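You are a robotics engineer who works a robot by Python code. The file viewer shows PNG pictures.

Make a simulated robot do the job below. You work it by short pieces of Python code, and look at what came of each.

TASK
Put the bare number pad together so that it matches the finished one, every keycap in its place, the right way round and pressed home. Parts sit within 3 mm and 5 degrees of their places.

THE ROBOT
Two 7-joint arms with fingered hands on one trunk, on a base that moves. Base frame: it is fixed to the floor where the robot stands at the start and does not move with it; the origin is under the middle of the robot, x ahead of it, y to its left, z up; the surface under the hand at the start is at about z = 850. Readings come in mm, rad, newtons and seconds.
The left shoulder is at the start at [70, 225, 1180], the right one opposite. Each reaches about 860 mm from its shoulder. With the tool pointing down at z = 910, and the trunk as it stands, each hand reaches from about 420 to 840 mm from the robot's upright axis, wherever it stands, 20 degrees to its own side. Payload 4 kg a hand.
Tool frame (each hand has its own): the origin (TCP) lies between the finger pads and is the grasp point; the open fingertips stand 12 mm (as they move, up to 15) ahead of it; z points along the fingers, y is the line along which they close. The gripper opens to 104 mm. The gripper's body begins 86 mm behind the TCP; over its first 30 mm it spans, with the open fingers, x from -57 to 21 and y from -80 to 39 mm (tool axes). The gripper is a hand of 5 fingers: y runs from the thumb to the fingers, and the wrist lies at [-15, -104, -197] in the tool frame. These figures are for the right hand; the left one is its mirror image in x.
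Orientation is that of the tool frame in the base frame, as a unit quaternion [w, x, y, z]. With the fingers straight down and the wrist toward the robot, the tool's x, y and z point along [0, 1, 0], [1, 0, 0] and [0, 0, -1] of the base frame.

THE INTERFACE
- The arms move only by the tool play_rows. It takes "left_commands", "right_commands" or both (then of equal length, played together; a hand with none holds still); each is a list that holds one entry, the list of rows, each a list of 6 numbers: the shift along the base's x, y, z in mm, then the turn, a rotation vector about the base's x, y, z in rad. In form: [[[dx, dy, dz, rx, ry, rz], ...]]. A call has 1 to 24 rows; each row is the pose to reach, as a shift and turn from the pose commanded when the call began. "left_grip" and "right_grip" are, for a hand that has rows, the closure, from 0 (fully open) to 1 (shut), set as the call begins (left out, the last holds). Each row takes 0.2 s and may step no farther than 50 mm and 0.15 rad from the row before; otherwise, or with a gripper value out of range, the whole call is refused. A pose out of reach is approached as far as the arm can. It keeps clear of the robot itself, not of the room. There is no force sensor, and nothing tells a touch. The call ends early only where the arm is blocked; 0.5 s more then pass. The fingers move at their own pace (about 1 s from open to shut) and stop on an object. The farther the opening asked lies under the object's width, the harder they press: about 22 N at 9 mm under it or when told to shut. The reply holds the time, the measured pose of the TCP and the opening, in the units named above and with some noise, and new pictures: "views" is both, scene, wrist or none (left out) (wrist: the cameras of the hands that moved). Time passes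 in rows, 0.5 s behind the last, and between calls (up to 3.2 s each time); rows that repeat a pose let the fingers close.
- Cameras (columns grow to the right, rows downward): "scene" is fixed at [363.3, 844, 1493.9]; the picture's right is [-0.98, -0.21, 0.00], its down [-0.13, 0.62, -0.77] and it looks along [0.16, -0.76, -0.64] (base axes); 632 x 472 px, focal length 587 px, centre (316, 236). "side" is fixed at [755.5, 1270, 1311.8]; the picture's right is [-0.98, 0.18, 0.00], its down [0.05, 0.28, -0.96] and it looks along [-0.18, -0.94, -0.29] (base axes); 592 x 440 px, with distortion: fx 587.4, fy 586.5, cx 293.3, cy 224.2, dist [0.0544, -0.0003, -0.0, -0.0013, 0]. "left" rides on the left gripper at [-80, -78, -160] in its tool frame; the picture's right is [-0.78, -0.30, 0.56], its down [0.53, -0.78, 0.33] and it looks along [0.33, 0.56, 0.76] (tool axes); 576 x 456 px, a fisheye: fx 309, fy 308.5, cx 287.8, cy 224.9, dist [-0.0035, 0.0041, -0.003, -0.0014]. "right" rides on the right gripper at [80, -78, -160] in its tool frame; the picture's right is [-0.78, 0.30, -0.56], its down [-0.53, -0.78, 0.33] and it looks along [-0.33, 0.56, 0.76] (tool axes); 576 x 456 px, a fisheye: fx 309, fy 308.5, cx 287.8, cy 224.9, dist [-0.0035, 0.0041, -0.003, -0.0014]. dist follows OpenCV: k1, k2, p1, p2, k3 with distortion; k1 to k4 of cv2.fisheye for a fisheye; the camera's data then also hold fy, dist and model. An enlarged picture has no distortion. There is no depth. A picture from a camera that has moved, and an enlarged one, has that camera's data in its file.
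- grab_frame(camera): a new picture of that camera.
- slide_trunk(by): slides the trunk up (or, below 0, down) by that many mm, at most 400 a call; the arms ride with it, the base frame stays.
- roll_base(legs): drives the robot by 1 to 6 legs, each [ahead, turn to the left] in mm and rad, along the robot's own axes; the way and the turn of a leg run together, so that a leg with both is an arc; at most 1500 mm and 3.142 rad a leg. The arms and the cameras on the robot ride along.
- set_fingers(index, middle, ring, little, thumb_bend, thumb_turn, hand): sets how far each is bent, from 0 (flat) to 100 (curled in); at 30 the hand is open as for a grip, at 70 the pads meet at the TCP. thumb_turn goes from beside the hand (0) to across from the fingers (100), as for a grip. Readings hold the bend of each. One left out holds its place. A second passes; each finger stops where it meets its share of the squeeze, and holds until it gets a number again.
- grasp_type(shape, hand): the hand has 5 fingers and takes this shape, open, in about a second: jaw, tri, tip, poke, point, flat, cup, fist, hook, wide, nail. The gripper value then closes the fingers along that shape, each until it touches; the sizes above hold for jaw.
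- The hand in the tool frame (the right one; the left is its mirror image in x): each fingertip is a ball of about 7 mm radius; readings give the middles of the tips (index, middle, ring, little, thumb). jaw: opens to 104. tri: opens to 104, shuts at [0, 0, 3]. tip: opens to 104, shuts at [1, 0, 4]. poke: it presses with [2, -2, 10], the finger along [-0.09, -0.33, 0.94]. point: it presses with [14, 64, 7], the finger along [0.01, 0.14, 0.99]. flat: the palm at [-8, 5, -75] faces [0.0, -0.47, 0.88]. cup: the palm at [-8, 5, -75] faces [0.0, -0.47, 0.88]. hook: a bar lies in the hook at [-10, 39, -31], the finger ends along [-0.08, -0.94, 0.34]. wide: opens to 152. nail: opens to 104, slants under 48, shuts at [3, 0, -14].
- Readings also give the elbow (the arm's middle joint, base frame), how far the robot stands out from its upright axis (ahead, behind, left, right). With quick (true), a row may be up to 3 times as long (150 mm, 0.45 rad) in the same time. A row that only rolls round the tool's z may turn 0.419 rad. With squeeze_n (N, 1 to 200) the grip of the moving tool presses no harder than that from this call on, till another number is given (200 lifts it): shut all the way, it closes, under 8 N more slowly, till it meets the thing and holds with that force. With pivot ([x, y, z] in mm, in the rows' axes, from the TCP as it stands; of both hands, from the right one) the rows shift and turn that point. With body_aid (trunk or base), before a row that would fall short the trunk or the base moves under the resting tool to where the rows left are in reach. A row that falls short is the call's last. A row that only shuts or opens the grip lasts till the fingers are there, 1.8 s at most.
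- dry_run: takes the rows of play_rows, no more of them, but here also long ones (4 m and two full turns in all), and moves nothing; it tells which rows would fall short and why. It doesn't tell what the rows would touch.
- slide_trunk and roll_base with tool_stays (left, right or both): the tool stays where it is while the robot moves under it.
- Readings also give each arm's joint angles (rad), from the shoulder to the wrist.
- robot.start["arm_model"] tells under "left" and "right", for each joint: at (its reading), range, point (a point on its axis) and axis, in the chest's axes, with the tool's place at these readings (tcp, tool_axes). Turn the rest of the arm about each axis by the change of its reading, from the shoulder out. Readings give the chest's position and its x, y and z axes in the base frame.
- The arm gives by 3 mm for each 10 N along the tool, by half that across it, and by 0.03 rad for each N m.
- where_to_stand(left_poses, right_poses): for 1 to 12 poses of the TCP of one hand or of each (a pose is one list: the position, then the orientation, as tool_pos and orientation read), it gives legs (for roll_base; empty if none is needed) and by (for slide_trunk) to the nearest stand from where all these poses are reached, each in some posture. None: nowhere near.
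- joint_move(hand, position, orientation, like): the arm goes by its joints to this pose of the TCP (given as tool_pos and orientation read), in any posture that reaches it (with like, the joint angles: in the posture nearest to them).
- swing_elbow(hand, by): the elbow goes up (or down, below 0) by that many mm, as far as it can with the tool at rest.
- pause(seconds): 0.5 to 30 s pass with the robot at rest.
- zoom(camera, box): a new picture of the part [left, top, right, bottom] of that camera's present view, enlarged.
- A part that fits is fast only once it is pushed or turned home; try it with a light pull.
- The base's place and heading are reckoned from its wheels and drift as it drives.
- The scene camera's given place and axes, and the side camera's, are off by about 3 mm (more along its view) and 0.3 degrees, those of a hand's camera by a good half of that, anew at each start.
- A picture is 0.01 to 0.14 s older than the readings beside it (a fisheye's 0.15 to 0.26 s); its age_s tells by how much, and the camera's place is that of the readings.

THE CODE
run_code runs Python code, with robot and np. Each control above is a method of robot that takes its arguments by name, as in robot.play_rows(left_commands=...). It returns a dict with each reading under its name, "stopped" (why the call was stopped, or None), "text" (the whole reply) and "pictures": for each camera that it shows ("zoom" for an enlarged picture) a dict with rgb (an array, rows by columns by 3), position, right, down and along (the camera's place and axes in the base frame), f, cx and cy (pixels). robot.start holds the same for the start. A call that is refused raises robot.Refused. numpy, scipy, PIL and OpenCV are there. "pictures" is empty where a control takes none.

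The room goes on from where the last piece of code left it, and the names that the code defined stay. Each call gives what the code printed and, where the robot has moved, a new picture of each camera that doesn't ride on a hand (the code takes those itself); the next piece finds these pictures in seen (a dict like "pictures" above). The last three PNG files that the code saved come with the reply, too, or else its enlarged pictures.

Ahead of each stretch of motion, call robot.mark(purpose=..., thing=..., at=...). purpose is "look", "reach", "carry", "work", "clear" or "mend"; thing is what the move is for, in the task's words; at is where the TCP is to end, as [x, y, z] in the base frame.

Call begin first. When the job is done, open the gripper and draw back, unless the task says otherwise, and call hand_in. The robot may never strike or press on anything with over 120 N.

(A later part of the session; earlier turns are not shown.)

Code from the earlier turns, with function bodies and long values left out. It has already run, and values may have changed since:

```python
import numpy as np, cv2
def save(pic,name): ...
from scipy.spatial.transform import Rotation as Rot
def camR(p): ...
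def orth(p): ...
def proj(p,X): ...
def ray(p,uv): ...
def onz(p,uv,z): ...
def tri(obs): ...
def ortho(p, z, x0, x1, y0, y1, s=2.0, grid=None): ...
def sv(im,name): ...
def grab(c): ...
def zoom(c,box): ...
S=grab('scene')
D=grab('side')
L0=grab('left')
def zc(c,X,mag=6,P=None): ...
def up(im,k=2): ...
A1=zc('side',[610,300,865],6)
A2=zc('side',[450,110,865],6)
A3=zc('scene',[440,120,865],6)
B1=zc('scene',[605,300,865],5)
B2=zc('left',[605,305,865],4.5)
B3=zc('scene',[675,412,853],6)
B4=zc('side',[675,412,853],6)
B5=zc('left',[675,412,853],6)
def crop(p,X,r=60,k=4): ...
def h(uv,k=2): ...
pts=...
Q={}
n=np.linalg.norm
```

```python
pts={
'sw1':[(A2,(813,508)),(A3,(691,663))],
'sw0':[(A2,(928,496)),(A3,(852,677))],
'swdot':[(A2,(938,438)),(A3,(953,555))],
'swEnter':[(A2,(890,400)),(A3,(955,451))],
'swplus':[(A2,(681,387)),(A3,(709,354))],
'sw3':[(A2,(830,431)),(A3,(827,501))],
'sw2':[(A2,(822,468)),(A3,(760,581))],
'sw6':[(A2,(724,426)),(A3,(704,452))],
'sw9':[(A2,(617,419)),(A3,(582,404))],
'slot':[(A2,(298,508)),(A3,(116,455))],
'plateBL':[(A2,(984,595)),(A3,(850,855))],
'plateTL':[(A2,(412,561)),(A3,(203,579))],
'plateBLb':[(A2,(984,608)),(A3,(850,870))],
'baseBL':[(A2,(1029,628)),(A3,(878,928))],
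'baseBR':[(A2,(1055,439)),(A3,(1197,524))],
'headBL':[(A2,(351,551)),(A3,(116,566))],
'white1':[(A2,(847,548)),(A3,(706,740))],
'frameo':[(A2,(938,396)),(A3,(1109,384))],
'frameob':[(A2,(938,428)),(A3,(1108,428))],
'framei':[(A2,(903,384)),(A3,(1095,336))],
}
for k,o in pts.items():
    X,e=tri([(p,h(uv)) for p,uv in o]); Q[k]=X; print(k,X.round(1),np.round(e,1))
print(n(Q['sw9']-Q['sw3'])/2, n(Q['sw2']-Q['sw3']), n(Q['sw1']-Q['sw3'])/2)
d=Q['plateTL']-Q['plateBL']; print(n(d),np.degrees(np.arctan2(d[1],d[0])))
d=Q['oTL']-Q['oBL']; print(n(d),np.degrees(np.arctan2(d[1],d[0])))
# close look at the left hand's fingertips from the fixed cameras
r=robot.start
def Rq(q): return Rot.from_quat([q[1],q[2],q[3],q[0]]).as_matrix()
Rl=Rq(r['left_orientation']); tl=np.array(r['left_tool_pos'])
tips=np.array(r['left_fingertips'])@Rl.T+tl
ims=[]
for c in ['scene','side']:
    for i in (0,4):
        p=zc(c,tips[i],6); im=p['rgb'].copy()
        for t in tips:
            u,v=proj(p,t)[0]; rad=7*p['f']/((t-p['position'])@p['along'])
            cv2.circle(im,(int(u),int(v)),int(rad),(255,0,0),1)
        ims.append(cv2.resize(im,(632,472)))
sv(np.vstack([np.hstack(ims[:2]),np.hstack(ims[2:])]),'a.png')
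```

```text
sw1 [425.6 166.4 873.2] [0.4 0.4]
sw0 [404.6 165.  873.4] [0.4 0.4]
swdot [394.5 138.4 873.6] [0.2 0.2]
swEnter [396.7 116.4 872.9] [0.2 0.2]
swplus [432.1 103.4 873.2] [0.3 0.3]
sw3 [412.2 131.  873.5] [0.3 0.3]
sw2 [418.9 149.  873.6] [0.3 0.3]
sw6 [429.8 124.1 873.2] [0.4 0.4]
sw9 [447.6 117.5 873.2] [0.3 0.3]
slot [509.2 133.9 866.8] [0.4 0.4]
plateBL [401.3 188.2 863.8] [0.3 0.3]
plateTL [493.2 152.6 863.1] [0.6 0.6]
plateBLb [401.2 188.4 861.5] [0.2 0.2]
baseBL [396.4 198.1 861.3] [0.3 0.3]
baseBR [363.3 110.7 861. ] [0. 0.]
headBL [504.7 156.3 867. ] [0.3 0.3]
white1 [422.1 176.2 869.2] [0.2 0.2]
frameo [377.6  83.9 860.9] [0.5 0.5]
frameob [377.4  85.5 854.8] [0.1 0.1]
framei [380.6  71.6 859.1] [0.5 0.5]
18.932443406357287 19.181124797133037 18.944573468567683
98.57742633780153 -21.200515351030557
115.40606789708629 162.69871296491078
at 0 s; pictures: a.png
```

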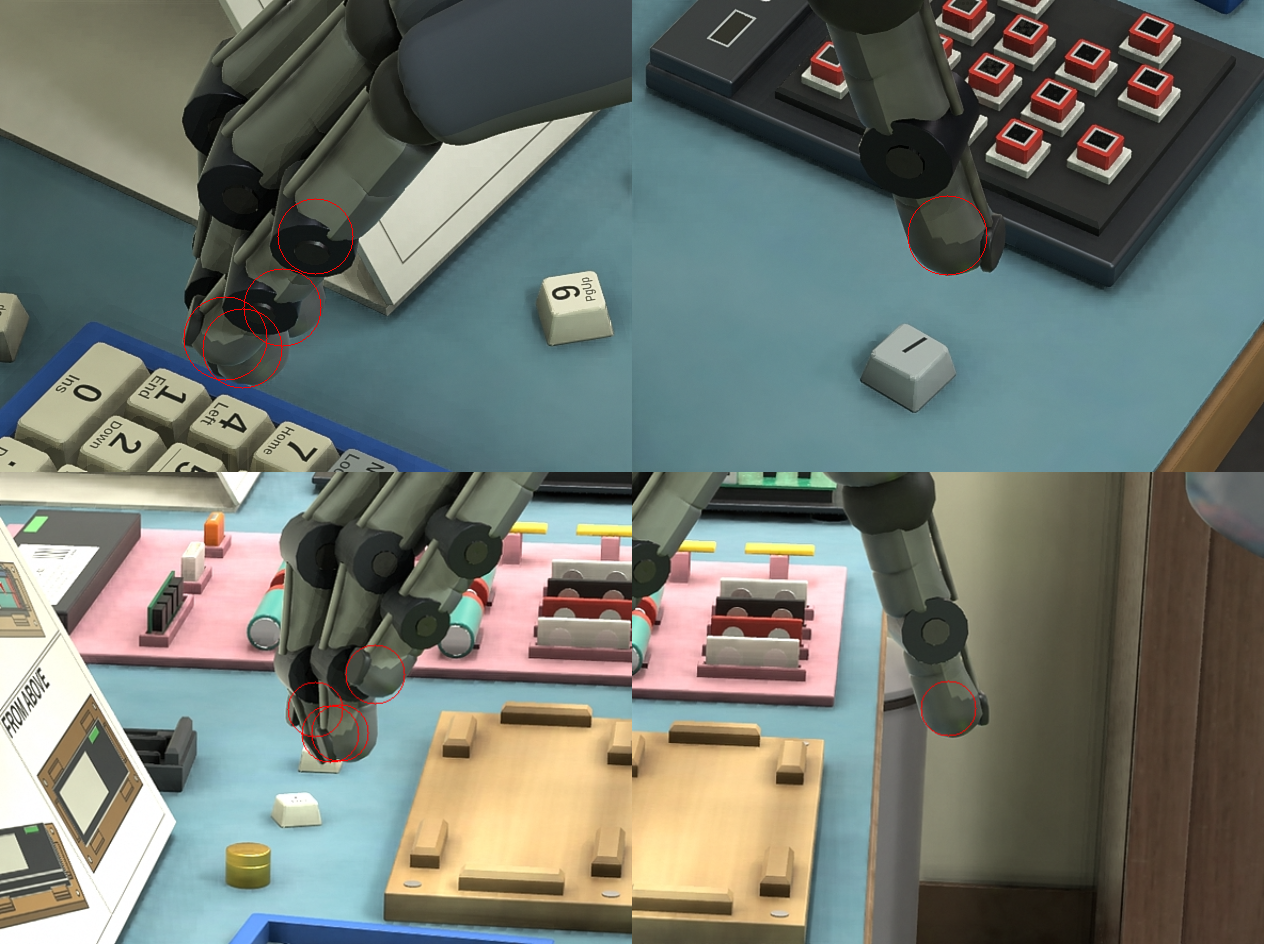

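```python
AM=robot.start['arm_model']
def rotv(a,t):
    a=np.asarray(a,float); K=np.array([[0,-a[2],a[1]],[a[2],0,-a[0]],[-a[1],a[0],0]]); return np.eye(3)+np.sin(t)*K+(1-np.cos(t))*K@K
class Arm:
    def __init__(s,m):
        s.q0=np.array(m['at']); s.lim=np.array(m['range']); s.P=np.array(m['point']); s.A=np.array(m['axis']); s.A/=n(s.A,axis=1)[:,None]
        s.tcp=np.array(m['tcp']); u,_,vt=np.linalg.svd(np.array(m['tool_axes']).T); s.R=u@vt
    def fk(s,q,full=False):
        R=np.eye(3); t=np.zeros(3); Ps=[]; As=[]
        for i in range(7):
            Ps.append(R@s.P[i]+t); As.append(R@s.A[i])
            Ri=rotv(s.A[i],q[i]-s.q0[i]); ti=s.P[i]-Ri@s.P[i]
            t=R@ti+t; R=R@Ri
        p=R@s.tcp+t; Rt=R@s.R
        return (p,Rt,np.array(Ps),np.array(As)) if full else (p,Rt)
    def ik(s,p,R,q,it=60,center=0.05,margin=0.05):
        q=np.array(q,float); mid=s.lim.mean(1); rg=(s.lim[:,1]-s.lim[:,0])/2
        for k in range(it):
            pc,Rc,Ps,As=s.fk(q,True)
            e=np.r_[(p-pc)/300,Rot.from_matrix(R@Rc.T).as_rotvec()]
            if n(e)<1e-4 and k>8: break
            J=np.vstack([np.cross(As,pc-Ps).T/300,As.T])
            w=np.clip(1-((q-mid)/rg)**8,0.02,1); Jw=J*w
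            Ji=(w[:,None]*(Jw.T@np.linalg.inv(Jw@Jw.T+1e-4*np.eye(6))))
            g=-((q-mid)/rg)**3*center*(k<it-10)
            dq=Ji@e+(np.eye(7)-Ji@J)@g
            m=np.abs(dq).max()
            if m>0.3: dq*=0.3/m
            q=np.clip(q+dq,s.lim[:,0]+margin,s.lim[:,1]-margin)
        pc,Rc=s.fk(q); return q,n(p-pc),n(Rot.from_matrix(R@Rc.T).as_rotvec())
ARM={k:Arm(AM[k]) for k in ('left','right')}
R0d=np.array([[0,1,0],[1,0,0],[0,0,-1]],float).T
def Rz(d): return rotv([0,0,1],np.radians(d))
def Ry(d): return rotv([0,1,0],np.radians(d))
def Rx(d): return rotv([1,0,0],np.radians(d))
def Rtool(yaw,ty=0,tx=0): return Rz(yaw)@R0d@Ry(ty)@Rx(tx)
def yawrange(hand,p,chest):
    A=ARM[hand]; p=np.array(p,float)-chest
    y0=0 if hand=='left' else 20
    q=A.q0.copy()
    for f in np.linspace(0,1,8): q,e1,e2=A.ik(A.tcp*(1-f)+p*f,Rtool(y0*f),q,25)
    if e1>1: return None
    out=[]
    for sg in (-1,1):
        qq=q.copy(); y=y0
        while abs(y)<200:
            q2,e1,e2=A.ik(p,Rtool(y+sg*10),qq,30)
            if e1>1 or e2>0.01: break
            qq=q2; y+=sg*10
        out.append(y)
    return out
import time; t0=time.time()
locs={'pad':(440,135,885),'3':(830,305,865),'7':(800,368,865),'Enter':(780,205,865),'-':(733,390,865),'8':(692,230,865),'dongle':(672,412,865),'+':(585,425,865),'Num':(495,438,865),'0':(457,338,865),'/':(443,233,865),'9':(542,190,865)}
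for cz in (1180,1080,1280):
    print(cz,{k:yawrange('left',v,np.array([0,0,cz])) for k,v in locs.items()})
locsr={'pad':(440,135,885),'frame':(405,15,865),'knob':(420,-125,865),'c1':(383,-200,865),'c2':(352,-280,865),'c3':(330,-360,865)}
for cz in (1180,1080,1280):
    print(cz,{k:yawrange('right',v,np.array([0,0,cz])) for k,v in locsr.items()})
print(time.time()-t0)
```

```text
1180 {'pad': [-200, 80], '3': None, '7': None, 'Enter': [-30, 40], '-': [-30, 70], '8': [-80, 90], 'dongle': [-60, 110], '+': [-100, 160], 'Num': [-180, 150], '0': [-200, 110], '/': [-200, 90], '9': [-200, 120]}
1080 {'pad': [-200, 100], '3': None, '7': None, 'Enter': [-30, 50], '-': [-40, 80], '8': [-80, 100], 'dongle': [-60, 110], '+': [-110, 160], 'Num': [-180, 150], '0': [-200, 120], '/': [-200, 100], '9': [-200, 130]}
1280 {'pad': [-200, 80], '3': None, '7': None, 'Enter': None, '-': [-10, 60], '8': [-60, 80], 'dongle': [-40, 90], '+': [-80, 140], 'Num': [-160, 200], '0': [-200, 140], '/': [-200, 100], '9': [-200, 110]}
1180 {'pad': [-50, 80], 'frame': [-200, 80], 'knob': [-200, 60], 'c1': [20, 50], 'c2': None, 'c3': [10, 100]}
1080 {'pad': [-50, 70], 'frame': [-200, 70], 'knob': [-200, 60], 'c1': None, 'c2': None, 'c3': None}
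1280 {'pad': [-50, 80], 'frame': [-200, 80], 'knob': None, 'c1': [20, 60], 'c2': [10, 50], 'c3': None}
11.00511121749878
at 0 s; pictures: none, as the robot has not moved
```

```python
caps0={'3':(829,305),'7':(799,368),'2':(789,321),'6':(767,263),'Enter':(780,206),'-':(731,390),'*':(725,317),'8':(691,228),'+':(585,425),'Num':(495,439),'0':(457,338),'/':(443,235),'9':(541,190)}
Z0={}
tiles=[]
for k,(x,y) in caps0.items():
    ps=zc('scene',[x,y,856],6); pl=zc('left',[x,y,856],6,L0); pd=zc('side',[x,y,856],6); Z0[k]=(ps,pl,pd)
    t=np.vstack([ortho(p,860.5,x-24,x+24,y-24,y+24,4) for p in (ps,pl)]); cv2.putText(t,k,(2,14),0,0.5,(255,255,0),1); tiles.append(t)
tiles.append(np.zeros_like(tiles[0]))
sv(np.vstack([np.hstack(tiles[:7]),np.hstack(tiles[7:])]),'a.png')
```

```text
at 0 s; pictures: a.png
```

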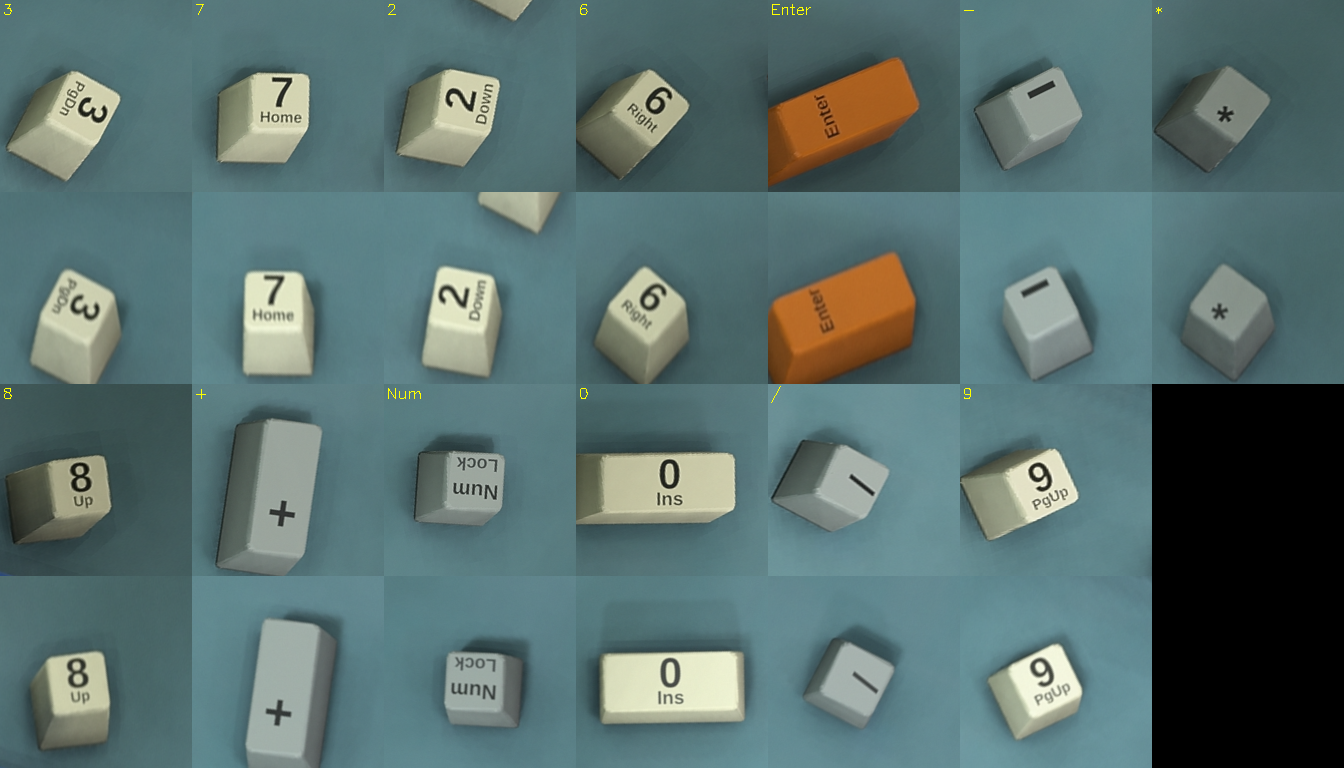

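```python
E1=zoom('scene',[140,0,400,290]); E2=zoom('side',[170,100,340,300])
sv(up(E1['rgb']),'a.png'); sv(up(E2['rgb']),'b.png'); print(E1['rgb'].shape,E2['rgb'].shape)
```

```text
(472, 632, 3) (444, 592, 3)
at 0 s; pictures: a.png, b.png
```

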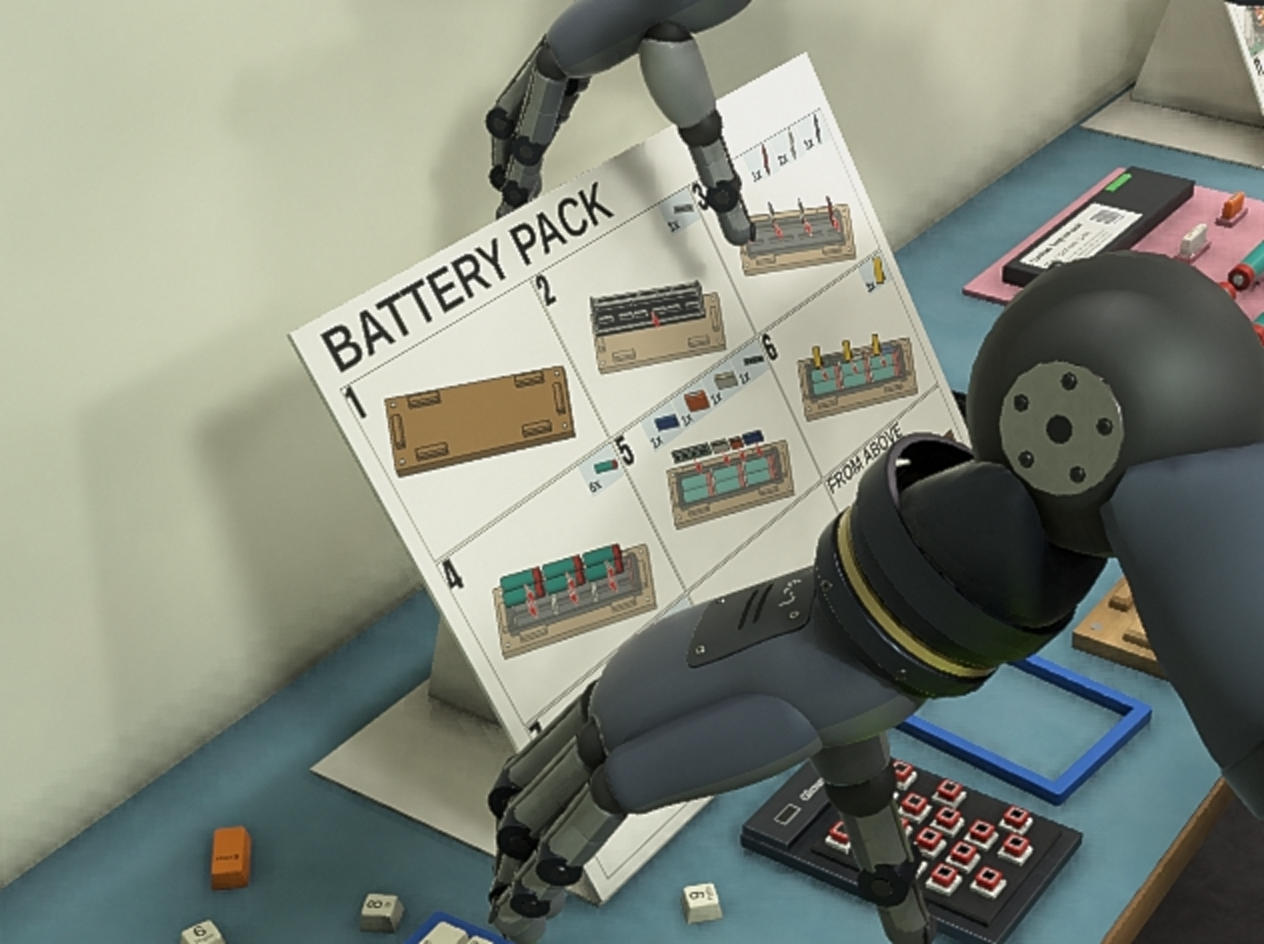

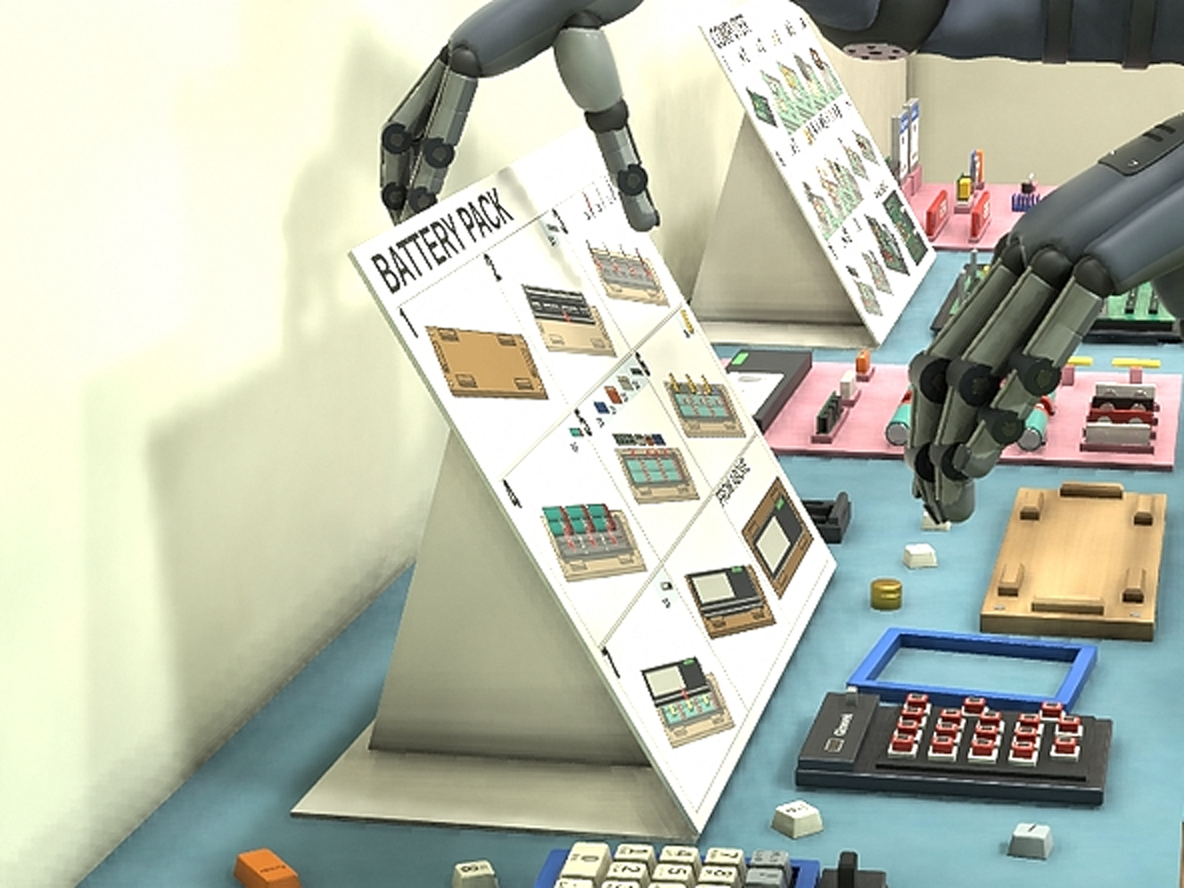

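```python
pts={'eTL':[(E1,(293,332)),(E2,(353,250))],'eTR':[(E1,(806,53)),(E2,(598,122))],'eBL':[(E1,(600,902)),(E2,(700,836))],'efoot':[(E1,(311,770)),(E2,(292,812))],'estrut':[(E1,(428,695)),(E2,(369,749))]}
TH=-20.0
def ab(X): X=np.atleast_2d(X); return (X@Rz(TH)) .round(1)
for k,o in pts.items():
    X,e=tri([(p,h(uv)) for p,uv in o]); Q[k]=X; print(k,X.round(1),np.round(e,1),ab(X))
print('eBR',onz(E2,h((836,566)),855),ab(onz(E2,h((836,566)),855)))
print('wall',ab(onz(E1,h([(10,880),(400,605)]),850.5)), ab(onz(E2,h([(100,868),(410,568)]),850.5)))
print('edge',ab(onz(S,[(287,462),(440,262)],850.5)))
print('wood',ab(onz(E2,h([(980,632),(1152,638)]),850.5)),ab(onz(E2,h([(980,614),(1155,622),(1167,495),(1017,488)]),865)))
print('black',ab(onz(E2,h([(842,542)]),850.5)))
print('knob',onz(E2,h([(886,606)]),850.5),'c1',onz(E2,h([(920,564)]),850.5),'c2',onz(E2,h([(936,527)]),850.5))
print(ab(Q['oBL']),ab(Q['oTL']),ab(Q['baseBL']),ab(Q['baseBR']))
for k,v in caps0.items(): print(k,ab([v[0],v[1],0]))
sv(up(zoom('side',[400,20,592,440])['rgb']),'a.png')
```

```text
eTL [ 725.2  146.7 1114.2] [0.9 0.9] [[ 631.3  385.9 1114.2]]
eTR [ 573.3 -226.2 1118.4] [1.7 1.7] [[ 616.1  -16.5 1118.4]]
eBL [586.3 205.8 856.9] [1.5 1.5] [[480.6 393.9 856.9]]
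efoot [764.4 136.5 853.6] [1.3 1.3] [[671.7 389.7 853.6]]
estrut [726.5  62.5 853.9] [1.3 1.3] [[661.3 307.2 853.9]]
eBR [[ 438.94184078 -187.02513569  855.        ]] [[476.4 -25.6 855. ]]
wall [[744.  529.1 850.5]
 [737.5 243.7 850.5]] [[734.2 459.7 850.5]
 [730.7   6.  850.5]]
edge [[273.4 626.7 850.5]
 [257.2 203.4 850.5]]
wood [[382.1  71.  850.5]
 [287.3  65.8 850.5]] [[ 381.4   83.1  865. ]
 [ 285.9   81.5  865. ]
 [ 284.  -182.1  865. ]
 [ 380.1 -183.3  865. ]]
black [[481.7 -91.3 850.5]]
knob [[ 424.04604791 -119.44222822  850.5       ]] c1 [[ 385.02143768 -196.12478975  850.5       ]] c2 [[ 355.7653571  -272.32271761  850.5       ]]
[[534.4 449.  869. ]] [[419.1 443.5 869.9]] [[304.7 321.7 861.3]] [[303.6 228.3 861. ]]
3 [[674.7 570.1   0. ]]
7 [[625.  619.1   0. ]]
2 [[631.6 571.5   0. ]]
6 [[630.8 509.5   0. ]]
Enter [[662.5 460.4   0. ]]
- [[553.5 616.5   0. ]]
* [[572.9 545.8   0. ]]
8 [[571.3 450.6   0. ]]
+ [[404.4 599.5   0. ]]
Num [[315.  581.8   0. ]]
0 [[313.8 473.9   0. ]]
/ [[335.9 372.3   0. ]]
9 [[443.4 363.6   0. ]]
at 0 s; pictures: a.png
```

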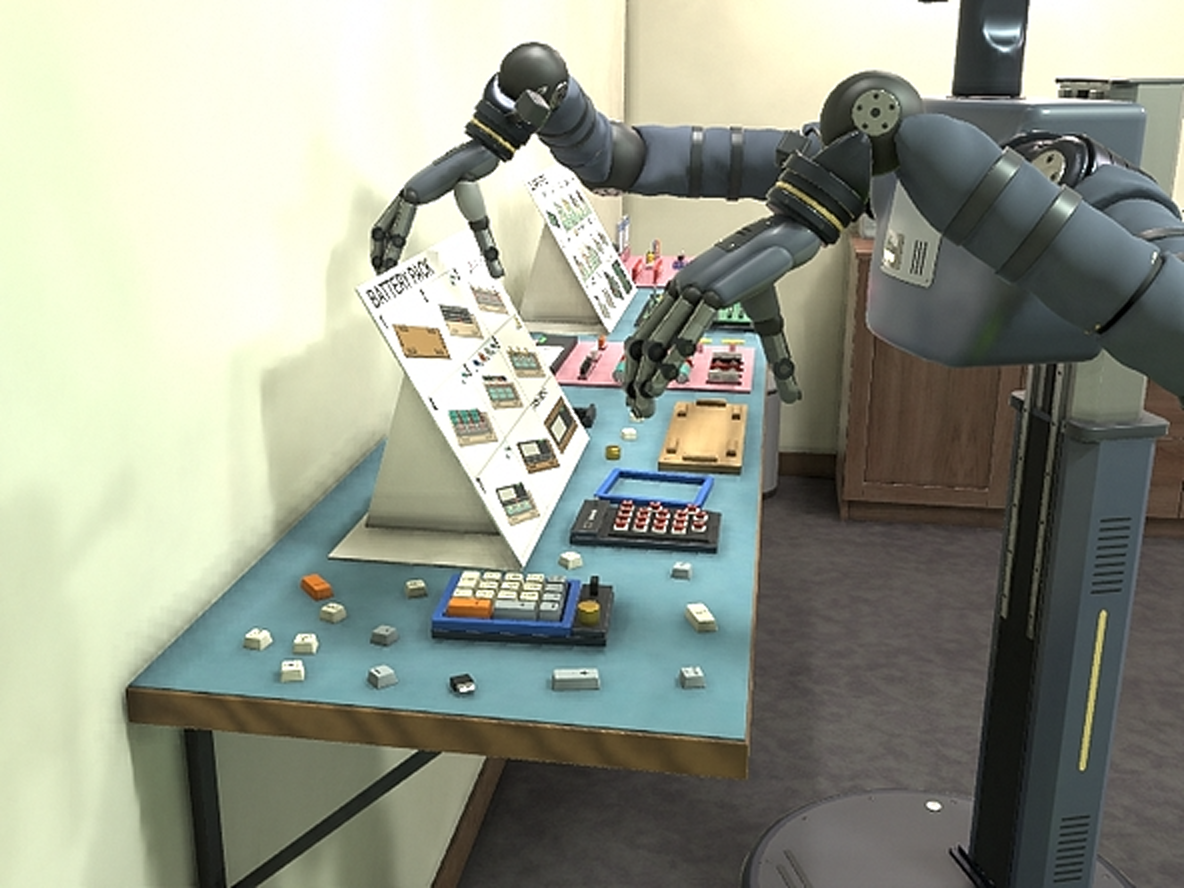

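```python
TH=-21.3; ZT=850.5
RT=Rz(TH)
eBL=Q['eBL']@RT; eTL=Q['eTL']@RT; print(eBL,eTL,Q['eTR']@RT, onz(E1,h([(10,880),(400,605)]),850.5)@RT, onz(E2,h([(100,868),(410,568)]),850.5)@RT, onz(S,[(287,462),(440,262)],850.5)@RT)
HS=np.array([(0,20,3,7),(3,35,-18,9),(5,42,-45,10),(10,15,-88,13),(-15,42,-45,10),(-45,38,-50,11),(-45,15,-88,13),(-45,20,-25,11),(-15,-10,-105,40),(-15,-45,-130,42),(-15,-70,-155,45),(-15,-104,-197,48),(0,-20,3,7),(0,-35,-40,10),(0,-40,-90,20),(80,-78,-160,24),(50,-78,-160,20)],float)
def seg_d(P,a,b):
    t=np.clip(((P-a)@(b-a))/((b-a)@(b-a)),0,1); return n(P-a-t[:,None]*(b-a),axis=1)
def clear(C,r):
    T=C@RT; out={}
    # sign: prism, side profile triangle
    P=T[:,[0,2]]; a=np.array([eBL[0],850.]); b=np.array([eTL[0]+2,1118.]); c=np.array([eTL[0]+6,1114.])
    d2=seg_d(P,a,b); db=np.maximum(np.maximum(T[:,1]-(eBL[1]+4),-18-T[:,1]),0)
    dsign=np.hypot(d2,db)-r
    d2=seg_d(P,np.array([656,850.]),np.array([590,1040.])); db=np.maximum(np.maximum(T[:,1]-325,60-T[:,1]),0)
    dstrut=np.hypot(d2,db)-r
    return min(dsign.min(),dstrut.min()),(728-T[:,0]-r).min()
def hand_spheres(hand,p,R):
    H=HS.copy()
    if hand=='left': H[:,0]*=-1
    return H[:,:3]@R.T+p,H[:,3]
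VP=np.array([np.cos(np.radians(TH)),np.sin(np.radians(TH)),0]); UP=np.array([VP[1],-VP[0],0])
GRID={'Num':(0,4),'/':(1,4),'*':(2,4),'-':(3,4),'7':(0,3),'8':(1,3),'9':(2,3),'+':(3,2.5),'4':(0,2),'5':(1,2),'6':(2,2),'1':(0,1),'2':(1,1),'3':(2,1),'Enter':(3,.5),'0':(.5,0),'.':(2,0)}
def sock0(k): c,r_=GRID[k]; return Q['sw2']+(c-1)*19.05*UP+(r_-1)*19.05*VP
yaw0={'3':-118,'7':-1,'2':80,'6':-42,'Enter':112,'-':25,'*':142,'8':8,'+':174,'Num':177,'0':0,'/':-118,'9':27}
opts={}
for k,(x,y) in caps0.items():
    o=[]
    for py in (-201,-111,-21,69):
        pk=py-(-21-yaw0[k]); pk=(pk+200)%360-200
        c1=clear(*hand_spheres('left',np.array([x,y,865.]),Rtool(pk))); c2=clear(*hand_spheres('left',sock0(k)+[0,0,10],Rtool(py)))
        o.append((py,pk,round(c1[0]),round(c1[1]),round(c2[0])))
    opts[k]=o; print(k,o)
```

```text
[471.51673345 404.68689143 856.85251365] [ 622.36891169  400.12173475 1114.21951779] [ 616.29322846   -2.47650458 1118.44371184] [[731.78831534 545.80313366 850.5       ]
 [731.80344559 260.33037653 850.5       ]] [[723.61150572 476.21875043 850.5       ]
 [730.3406541   22.60088667 850.5       ]] [[259.15118115 632.7013706  850.5       ]
 [252.55188038 209.21727343 850.5       ]]
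3 [(-201, 62, 36, -28, 93), (-111, 152, 152, -83, 96), (-21, -118, 176, -9, 104), (69, -28, 82, 12, 120)]
7 [(-201, -181, 172, -33, 60), (-111, -91, 199, 51, 63), (-21, -1, 98, 66, 71), (69, 89, 79, -9, 87)]
2 [(-201, -100, 158, 47, 93), (-111, -10, 60, 57, 96), (-21, 80, 29, -8, 104), (69, -190, 133, -43, 120)]
6 [(-201, 138, 73, -31, 77), (-111, -132, 102, 10, 80), (-21, -42, 58, 46, 87), (69, 48, -17, 38, 103)]
Enter [(-201, -68, 50, 6, 102), (-111, 22, -24, 32, 105), (-21, 112, 56, -60, 112), (69, -158, 83, -58, 128)]
- [(-201, -155, 154, 58, 44), (-111, -65, 185, 119, 47), (-21, 25, 87, 146, 54), (69, 115, 90, 53, 70)]
* [(-201, -38, 111, 107, 44), (-111, 52, 38, 89, 47), (-21, 142, 71, 24, 54), (69, -128, 106, 75, 70)]
8 [(-201, -172, 17, 21, 60), (-111, -82, 32, 98, 63), (-21, 8, 10, 118, 71), (69, 98, -42, 35, 87)]
+ [(-201, -6, 204, 286, 69), (-111, 84, 138, 216, 72), (-21, -186, 169, 185, 79), (69, -96, 171, 273, 95)]
Num [(-201, -3, 225, 375, 44), (-111, 87, 173, 302, 47), (-21, -183, 208, 275, 54), (69, -93, 195, 361, 70)]
0 [(-201, -180, 141, 275, 110), (-111, -90, 130, 358, 113), (-21, 0, 152, 374, 121), (69, 90, 123, 298, 136)]
/ [(-201, 62, 127, 306, 44), (-111, 152, 94, 251, 47), (-21, -118, 98, 326, 54), (69, -28, 106, 347, 70)]
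9 [(-201, -153, 19, 165, 60), (-111, -63, 2, 224, 63), (-21, 27, 17, 251, 71), (69, 117, -2, 158, 87)]
at 0 s; pictures: none, as the robot has not moved
```

```python
def quat(R):
    q=Rot.from_matrix(R).as_quat(); return [float(q[3]),float(q[0]),float(q[1]),float(q[2])]
def pose(p,R): return [float(x) for x in p]+quat(R)
LP=[pose([829,305,864],Rtool(-28)),pose([799,368,864],Rtool(-1)),pose([780,206,864],Rtool(-68)),pose([725,317,864],Rtool(52)),pose([691,228,864],Rtool(-82)),pose([585,425,864],Rtool(84)),pose([443,235,864],Rtool(-28)),
    pose(sock0('0')+[0,0,8],Rtool(-21)),pose(sock0('3')+[0,0,8],Rtool(69)),pose(sock0('2')+[0,0,8],Rtool(-111)),pose(sock0('Enter')+[0,0,8],Rtool(-201))]
RP=[pose([405,15,862],Rtool(-27+90)),pose([435,140,872],Rtool(69)),pose([424,-119,864],Rtool(0)),pose([385,-196,864],Rtool(0)),pose([356,-272,864],Rtool(0)),pose(sock0('4')+[0,0,8],Rtool(69)),pose(sock0('4')+[0,0,8],Rtool(-21))]
print(robot.where_to_stand(left_poses=LP)['text'])
print(robot.where_to_stand(right_poses=RP)['text'])
print(robot.where_to_stand(left_poses=LP,right_poses=RP)['text'])
r=robot.dry_run(left_commands=[[[-50,-200,-100,0,0,-0.37],[-60,-250,-190,0,0,-0.37]]]); print(r)
```

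```text
legs: [[0.0, 0.321], [237.2, 0.0], [0.0, -0.583]]
by: 200.0
legs: [[0.0, -1.571], [-75.0, 0.0], [0.0, 1.571]]
by: 0.0
legs: [[0.0, 0.321], [237.2, 0.0], [0.0, -0.583]]
by: 200.0
{'stopped': None, 'text': 'every row is in reach\nleft fingertips at the last pose, as now bent (base frame): [[465.0, 129.0, 877.0], [472.0, 144.0, 876.0], [479.0, 160.0, 880.0], [481.0, 175.0, 899.0], [358.0, 177.0, 878.0]]', 'every row is in reach': '', 'left fingertips at the last pose, as now bent (base frame)': [[465.0, 129.0, 877.0], [472.0, 144.0, 876.0], [479.0, 160.0, 880.0], [481.0, 175.0, 899.0], [358.0, 177.0, 878.0]], 'pictures': {}}
at 0 s; pictures: scene, side
```

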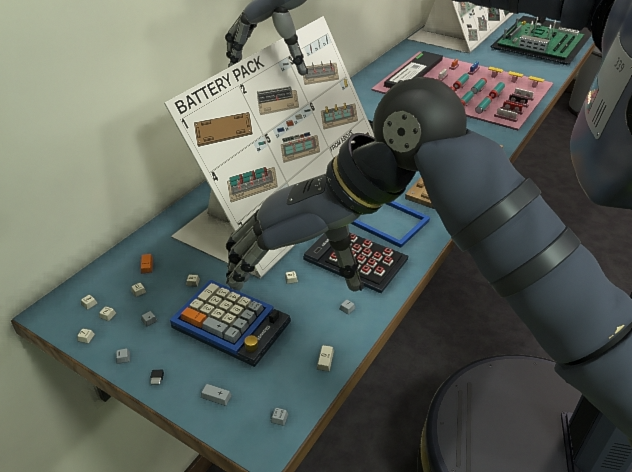

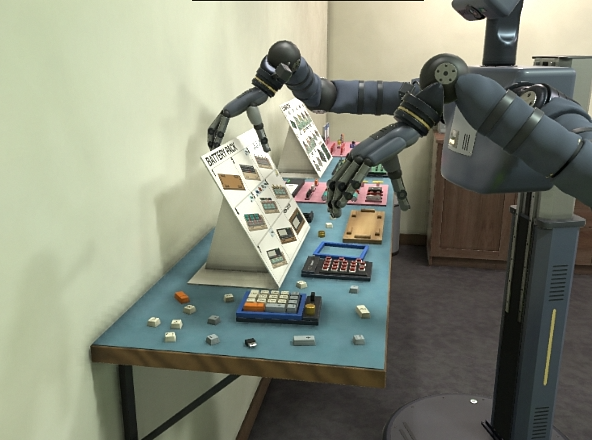

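```python
CMD={hd:(np.array(robot.start[hd+'_tool_pos']),Rq(robot.start[hd+'_orientation'])) for hd in ('left','right')}
def rows_from(hand,poses):
    p0,R0_=CMD[hand]
    return [[float(v) for v in np.r_[np.array(p)-p0,Rot.from_matrix(R@R0_.T).as_rotvec()]] for p,R in poses]
def emu(p,yaw,base,ty=0):
    bx,by,bh,bz=base
    return (Rz(-bh)@(np.array(p,float)-[bx,by,bz]),Rtool(yaw-bh,ty))
def seq(hand,way,base):
    # way: list of (p,yaw); starts from the present pose
    out=[]; pp=CMD[hand][0]; py=0
    for p,y in way:
        p2,_=emu(p,y,base); y2=y-base[2]; m=int(max(1,np.ceil(abs(y2-py)/60)))
        for i in range(1,m+1): out.append((pp+(p2-pp)*i/m,Rtool(py+(y2-py)*i/m)))
        pp,py=p2,y2
    return out
def dr(hand,poses):
    r=robot.dry_run(**{hand+'_commands':[rows_from(hand,poses)]}); return r['text'].split('\n')
def test(k,pl,pk,base,hand='left',xy=None):
    x,y=xy or caps0[k]; s=sock0(k)
    way=[([x,y,910],pk),([x,y,864],pk),([x,y,910],pk),(s+[0,0,40],pl),(s+[0,0,5],pl)]
    t=dr(hand,seq(hand,way,base)); return t
base=(0,0,0,0)
for k,pl,pk in [('3',69,-28),('0',-21,0),('+',-111,84),('+',-201,-6),('/',69,-28),('Enter',-201,-68)]:
    print(k,pl,test(k,pl,pk,base)[:-1])
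```

```text
3 69 ['left hand would fall short: row 1, 2, 3, 4 (row 1: the arm is stretched; short by 53.0 mm and 0.07 rad; another posture of the arm reaches the last pose; with body_aid the robot looks for a place from which the rows are in reach)']
0 -21 ['every row is in reach']
+ -111 ['every row is in reach']
+ -201 ['left hand would fall short: row 7, 8 (row 7: joint 6, 7 at its end (1 is at the shoulder); short by 22.0 mm and 1.274 rad; another posture of the arm reaches the last pose; with body_aid the robot looks for a place from which the rows are in reach)']
/ 69 ['every row is in reach']
Enter -201 ['left hand would fall short: row 2, 3, 4, 5, 7, 8 (row 2: the arm is stretched; short by 49.0 mm and 0.14 rad; another posture of the arm reaches the last pose; with body_aid the robot looks for a place from which the rows are in reach)']
at 0 s; pictures: scene, side
```

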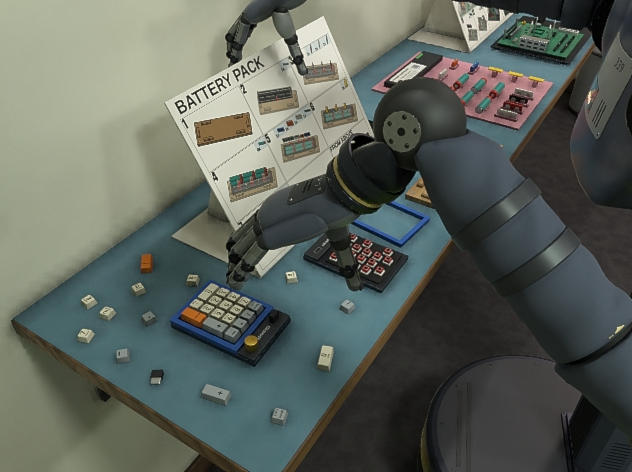

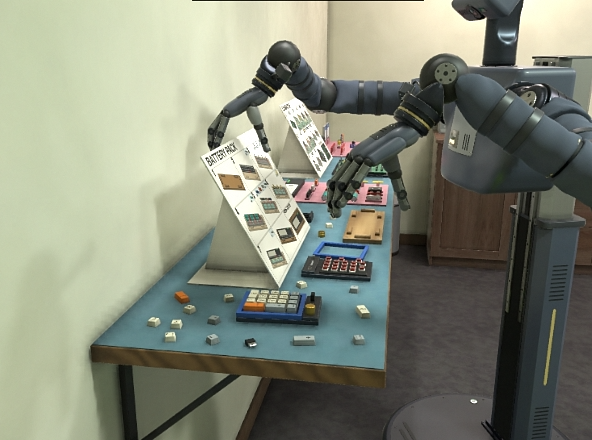

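```python
import re
plan=[('3',69,-28),('7',-21,-1),('2',-111,-10),('6',-21,-42),('Enter',-111,22),('Enter',-201,-68),('-',-21,25),('*',-111,52),('8',-111,-82),('8',-21,8),('+',-111,84),('Num',-111,87),('0',-21,0),('/',69,-28),('9',-21,27)]
def short(t):
    s=t[0]
    if 'every row' in s: return None
    m=re.search(r'row ([\d, ]+) \(row \d+: ([^;]*); short by ([\d.]+) mm and ([\d.]+)',s)
    return (m.group(1),m.group(2)[:22],m.group(3),m.group(4)) if m else s[:100]
t0=time.time()
for base in [(0,0,-25,0),(80,0,0,0),(110,0,0,0),(110,0,0,80),(60,0,-15,0),(80,0,-15,60),(90,60,-10,0),(60,130,-20,0)]:
    print(base)
    for k,pl,pk in plan:
        s=short(test(k,pl,pk,base))
        if s: print('   ',k,pl,s)
print(time.time()-t0)
```

```text
(0, 0, -25, 0)
    3 69 ('5, 6', 'joint 6, 7 at its end ', '17.0', '0.07')
    7 -21 ('4, 5', 'joint 4 at its end (1 ', '20.0', '0.017')
    6 -21 ('4, 5', 'joint 4 at its end (1 ', '49.0', '0.052')
    - -21 ('4, 5', 'joint 4 at its end (1 ', '36.0', '0.07')
    8 -21 ('4, 5', 'joint 4 at its end (1 ', '29.0', '0.052')
    0 -21 ('4, 5', 'joint 4 at its end (1 ', '126.0', '0.244')
    / 69 ('4, 5, 6', 'joint 4 at its end (1 ', '52.0', '0.785')
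    9 -21 ('4, 5', 'joint 4 at its end (1 ', '55.0', '0.384')
(80, 0, 0, 0)
    3 69 ('5, 6', 'joint 6, 7 at its end ', '25.0', '0.087')
    7 -21 ('4', 'joint 4 at its end (1 ', '12.0', '0.017')
    6 -21 ('4, 5', 'joint 4 at its end (1 ', '41.0', '0.035')
    Enter -201 ('7, 8', 'joint 4 at its end (1 ', '74.0', '3.037')
    8 -21 ('4', 'joint 4 at its end (1 ', '14.0', '0.017')
    0 -21 ('4, 5', 'joint 4 at its end (1 ', '159.0', '0.332')
    / 69 ('1, 3, 4, 5, 6', 'joint 4 at its end (1 ', '22.0', '0.035')
    9 -21 ('4', 'joint 4 at its end (1 ', '28.0', '0.192')
(110, 0, 0, 0)
    3 69 ('5, 6', 'joint 6, 7 at its end ', '42.0', '0.157')
    7 -21 ('4, 5', 'joint 4 at its end (1 ', '50.0', '0.035')
    6 -21 ('4, 5', 'joint 4 at its end (1 ', '70.0', '0.07')
    Enter -201 ('7, 8', 'joint 4 at its end (1 ', '84.0', '3.473')
    - -21 ('4, 5', 'joint 4 at its end (1 ', '61.0', '0.122')
    8 -21 ('4, 5', 'joint 4 at its end (1 ', '52.0', '0.105')
    Num -111 ('6', 'joint 4 at its end (1 ', '42.0', '0.489')
    0 -21 ('1, 3, 4, 5', 'joint 4 at its end (1 ', '28.0', '0.0')
    / 69 ('1, 2, 3, 4, 5, 6', 'joint 4 at its end (1 ', '80.0', '0.14')
    9 -21 ('4, 5', 'joint 4 at its end (1 ', '70.0', '0.489')
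(110, 0, 0, 80)
    3 69 ('5, 6', 'the arm would meet the', '47.0', '0.175')
    6 -21 ('4', 'joint 4 at its end (1 ', '28.0', '0.035')
    Enter -201 ('7, 8', 'the arm would meet the', '43.0', '1.815')
    0 -21 ('4, 5', 'joint 4 at its end (1 ', '127.0', '0.244')
    / 69 ('4, 5', 'joint 4 at its end (1 ', '47.0', '0.698')
(60, 0, -15, 0)
    3 69 ('5, 6', 'joint 4, 6, 7 at its e', '38.0', '0.14')
    7 -21 ('4, 5', 'joint 4 at its end (1 ', '55.0', '0.035')
    6 -21 ('4, 5', 'joint 4 at its end (1 ', '77.0', '0.087')
    Enter -201 ('6', 'joint 4 at its end (1 ', '86.0', '3.526')
    - -21 ('4, 5', 'joint 4 at its end (1 ', '78.0', '0.157')
    8 -21 ('4, 5', 'joint 4 at its end (1 ', '62.0', '0.122')
    0 -21 ('4, 5', 'joint 4 at its end (1 ', '181.0', '0.367')
    / 69 ('1, 2, 3, 4, 5, 6', 'joint 4 at its end (1 ', '60.0', '0.07')
    9 -21 ('4, 5', 'joint 4 at its end (1 ', '85.0', '0.593')
(80, 0, -15, 60)
    3 69 ('5, 6', 'joint 6, 7 at its end ', '48.0', '0.175')
    7 -21 ('4, 5', 'joint 4 at its end (1 ', '45.0', '0.035')
    6 -21 ('4, 5', 'joint 4 at its end (1 ', '69.0', '0.07')
    Enter -201 ('6, 7', 'joint 4 at its end (1 ', '84.0', '3.456')
    - -21 ('4, 5', 'joint 4 at its end (1 ', '68.0', '0.14')
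    8 -21 ('4, 5', 'joint 4 at its end (1 ', '52.0', '0.105')
    0 -21 ('4, 5', 'joint 4 at its end (1 ', '159.0', '0.332')
    / 69 ('1, 3, 4, 5, 6', 'joint 4 at its end (1 ', '83.0', '0.052')
    9 -21 ('4, 5', 'joint 4 at its end (1 ', '75.0', '0.524')
(90, 60, -10, 0)
    3 69 ('5, 6', 'joint 6, 7 at its end ', '62.0', '0.227')
    7 -21 ('4, 5', 'joint 4 at its end (1 ', '66.0', '0.052')
    6 -21 ('4, 5', 'joint 4 at its end (1 ', '80.0', '0.087')
    Enter -201 ('6, 7', 'joint 4 at its end (1 ', '87.0', '3.595')
    - -21 ('4, 5', 'joint 4 at its end (1 ', '67.0', '0.14')
    8 -21 ('4, 5', 'joint 4 at its end (1 ', '60.0', '0.122')
    + -111 ('6, 7', 'joint 4 at its end (1 ', '47.0', '0.419')
    Num -111 ('5, 6, 7, 8, 9', 'joint 4 at its end (1 ', '26.0', '0.279')
    0 -21 ('1, 2, 3, 4, 5', 'joint 4 at its end (1 ', '81.0', '0.052')
    / 69 ('1, 2, 3, 4, 5, 6', 'joint 4 at its end (1 ', '113.0', '0.122')
    9 -21 ('4, 5', 'joint 4 at its end (1 ', '70.0', '0.489')
(60, 130, -20, 0)
    3 69 ('5, 6', 'joint 6, 7 at its end ', '70.0', '0.262')
    7 -21 ('4, 5', 'joint 4 at its end (1 ', '53.0', '0.035')
    6 -21 ('4, 5', 'joint 4 at its end (1 ', '63.0', '0.07')
    Enter -201 ('6, 7', 'joint 4 at its end (1 ', '83.0', '3.438')
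    8 -21 ('4, 5', 'joint 4 at its end (1 ', '37.0', '0.07')
    + -111 ('6, 7, 8', 'joint 4 at its end (1 ', '58.0', '0.541')
    Num -111 ('5, 6, 7, 8, 9', 'joint 4 at its end (1 ', '36.0', '0.419')
    0 -21 ('1, 2, 3, 4, 5', 'joint 4 at its end (1 ', '102.0', '0.14')
    / 69 ('1, 2, 3, 4, 5, 6', 'joint 4 at its end (1 ', '119.0', '0.07')
    9 -21 ('4', 'joint 4 at its end (1 ', '30.0', '0.209')
50.681400775909424
at 0 s; pictures: scene, side
```

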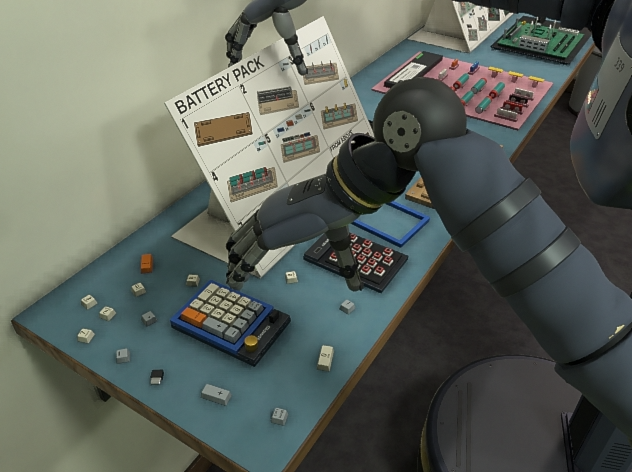

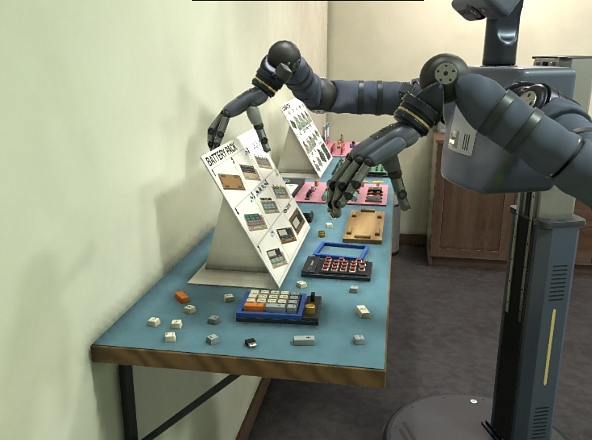

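```python
A=ARM['left']
for q4 in (0.035,0.2,0.3,0.5,1,2,2.3,2.4,2.51):
    q=A.q0.copy(); q[3]=q4; p,R,Ps,As=A.fk(q,True); print(q4,n(Ps[5]-Ps[1]).round(1),end='; ')
p,R,Ps,As=A.fk(A.q0,True); WR=R.T@(Ps[5]-p); print(WR)
def wd(hand,p,R,base):
    w=WR*np.array([1 if hand=='left' else -1,1,1]); W=np.array(p)+R@w
    sh=np.array([base[0],base[1],1180+base[3]])+Rz(base[2])@np.array([70,225 if hand=='left' else -225,0]); return n(W-sh)
plan=[('3',69,-28),('7',-21,-1),('2',-111,-10),('6',-21,-42),('Enter',-111,22),('-',-21,25),('*',-111,52),('8',-21,8),('+',-111,84),('Num',-111,87),('0',-21,0),('/',69,-28),('9',-21,27)]
PS=[]
for k,pl,pk in plan:
    x,y=caps0[k]; PS+=[([x,y,864],Rtool(pk)),([x,y,900],Rtool(pk)),(sock0(k)+[0,0,5],Rtool(pl)),(sock0(k)+[0,0,40],Rtool(pl))]
res=[]
for sx in range(0,330,20):
  for sy in range(100,500,20):
    for dz in range(-100,260,20):
        b=(sx-70,sy-225,0,dz); d=np.array([wd('left',p,R,b) for p,R in PS]) if False else None
W=np.array([np.array(p)+R@WR for p,R in PS])
for dz in range(-100,261,40):
    best=[]
    for sx in range(0,400,10):
        for sy in range(0,600,10):
            d=n(W-[sx,sy,1180+dz],axis=1); best.append((min(d.min()-280,630-d.max()),sx,sy,d.min(),d.max()))
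    best.sort(reverse=True); print(dz,np.round(best[0]), [ (b[1],b[2]) for b in sorted([b for b in best if b[0]>0],key=lambda b:np.hypot(b[1]-70,b[2]-225))[:2]])
```

```text
0.035 640.6; 0.2 640.8; 0.3 638.8; 0.5 630.0; 1 580.9; 2 379.9; 2.3 298.5; 2.4 269.9; 2.51 237.6; [  15.03944179 -104.46055821 -197.21789211]
-100 [  1. 200. 590. 282. 629.] [(200, 590)]
-60 [ -2. 200. 590. 283. 632.] []
-20 [  1. 210. 590. 284. 629.] [(210, 590)]
20 [  6. 230. 590. 286. 622.] [(220, 580), (220, 590)]
60 [ 12. 250. 590. 295. 618.] [(200, 540), (200, 550)]
100 [ 25. 290. 590. 306. 605.] [(160, 450), (170, 470)]
140 [ 33. 390. 570. 313. 588.] [(170, 350), (180, 350)]
180 [ 45. 390. 540. 325. 579.] [(200, 280), (200, 290)]
220 [ 59. 390. 500. 339. 567.] [(220, 280), (230, 240)]
260 [ 78. 390. 450. 358. 552.] [(250, 270), (250, 280)]
at 0 s; pictures: none, as the robot has not moved
```

```python
plan=[('3',69,-28),('3',-21,-118),('7',-21,-1),('2',-111,-10),('6',-21,-42),('Enter',-111,22),('Enter',-201,-68),('-',-21,25),('*',-111,52),('8',-111,-82),('8',-21,8),('+',-111,84),('+',-201,-6),('Num',-111,87),('Num',69,-93),('0',-21,0),('/',69,-28),('/',-21,-118),('9',-21,27)]
for base in [(170,0,0,200),(130,0,-15,200),(190,0,0,170),(150,50,-10,200),(225,75,-15,200)]:
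    print(base)
    for k,pl,pk in plan:
        s=short(test(k,pl,pk,base))
        if s: print('   ',k,pl,s)
C1=zoom('side',[420,140,592,440]); C2=zoom('scene',[400,250,632,472])
sv(np.hstack([C1['rgb'],C2['rgb'][:444]]),'a.png')
```

```text
(170, 0, 0, 200)
    3 -21 ('2, 3, 4, 5', 'the arm is stretched', '82.0', '0.401')
    Enter -201 ('7, 8', 'the arm would meet the', '30.0', '1.222')
    + -201 ('7, 8', 'the arm would meet the', '20.0', '1.257')
    Num 69 ('7', 'the arm would meet the', '89.0', '0.855')
(130, 0, -15, 200)
    3 -21 ('2, 3, 4, 5', 'the arm is stretched', '75.0', '0.332')
    Enter -201 ('6, 7', 'the arm would meet the', '29.0', '1.239')
    + -201 ('7, 8', 'the arm would meet the', '21.0', '1.257')
    Num 69 ('6', 'the arm would meet the', '11.0', '0.105')
(190, 0, 0, 170)
    3 -21 ('2, 3, 4, 5', 'the arm is stretched', '54.0', '0.279')
    Enter -201 ('7, 8', 'the arm would meet the', '31.0', '1.309')
    + -201 ('7, 8', 'the arm would meet the', '22.0', '1.344')
    Num 69 ('7, 8', 'joint 6, 7 at its end ', '14.0', '0.14')
(150, 50, -10, 200)
    3 -21 ('2, 3, 4, 5', 'the arm is stretched', '59.0', '0.279')
    Enter -201 ('6, 7', 'the arm would meet the', '34.0', '1.414')
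    + -201 ('7, 8', 'the arm would meet the', '23.0', '1.431')
    Num 69 ('6', 'the arm would meet the', '18.0', '0.175')
(225, 75, -15, 200)
    Enter -201 ('6, 7', 'the arm would meet the', '35.0', '1.466')
    + -201 ('7, 8', 'the arm would meet the', '24.0', '1.484')
    Num -111 ('1, 2', 'joint 4 at its end (1 ', '46.0', '0.157')
    Num 69 ('6, 7', 'the arm would meet the', '66.0', '0.646')
    0 -21 ('1, 2, 3, 4, 5', 'joint 4 at its end (1 ', '303.0', '0.157')
    / 69 ('1, 2, 3, 4, 5, 6', 'joint 4 at its end (1 ', '328.0', '0.14')
    9 -21 ('1', 'joint 4 at its end (1 ', '268.0', '0.419')
at 0 s; pictures: scene, side, a.png
```

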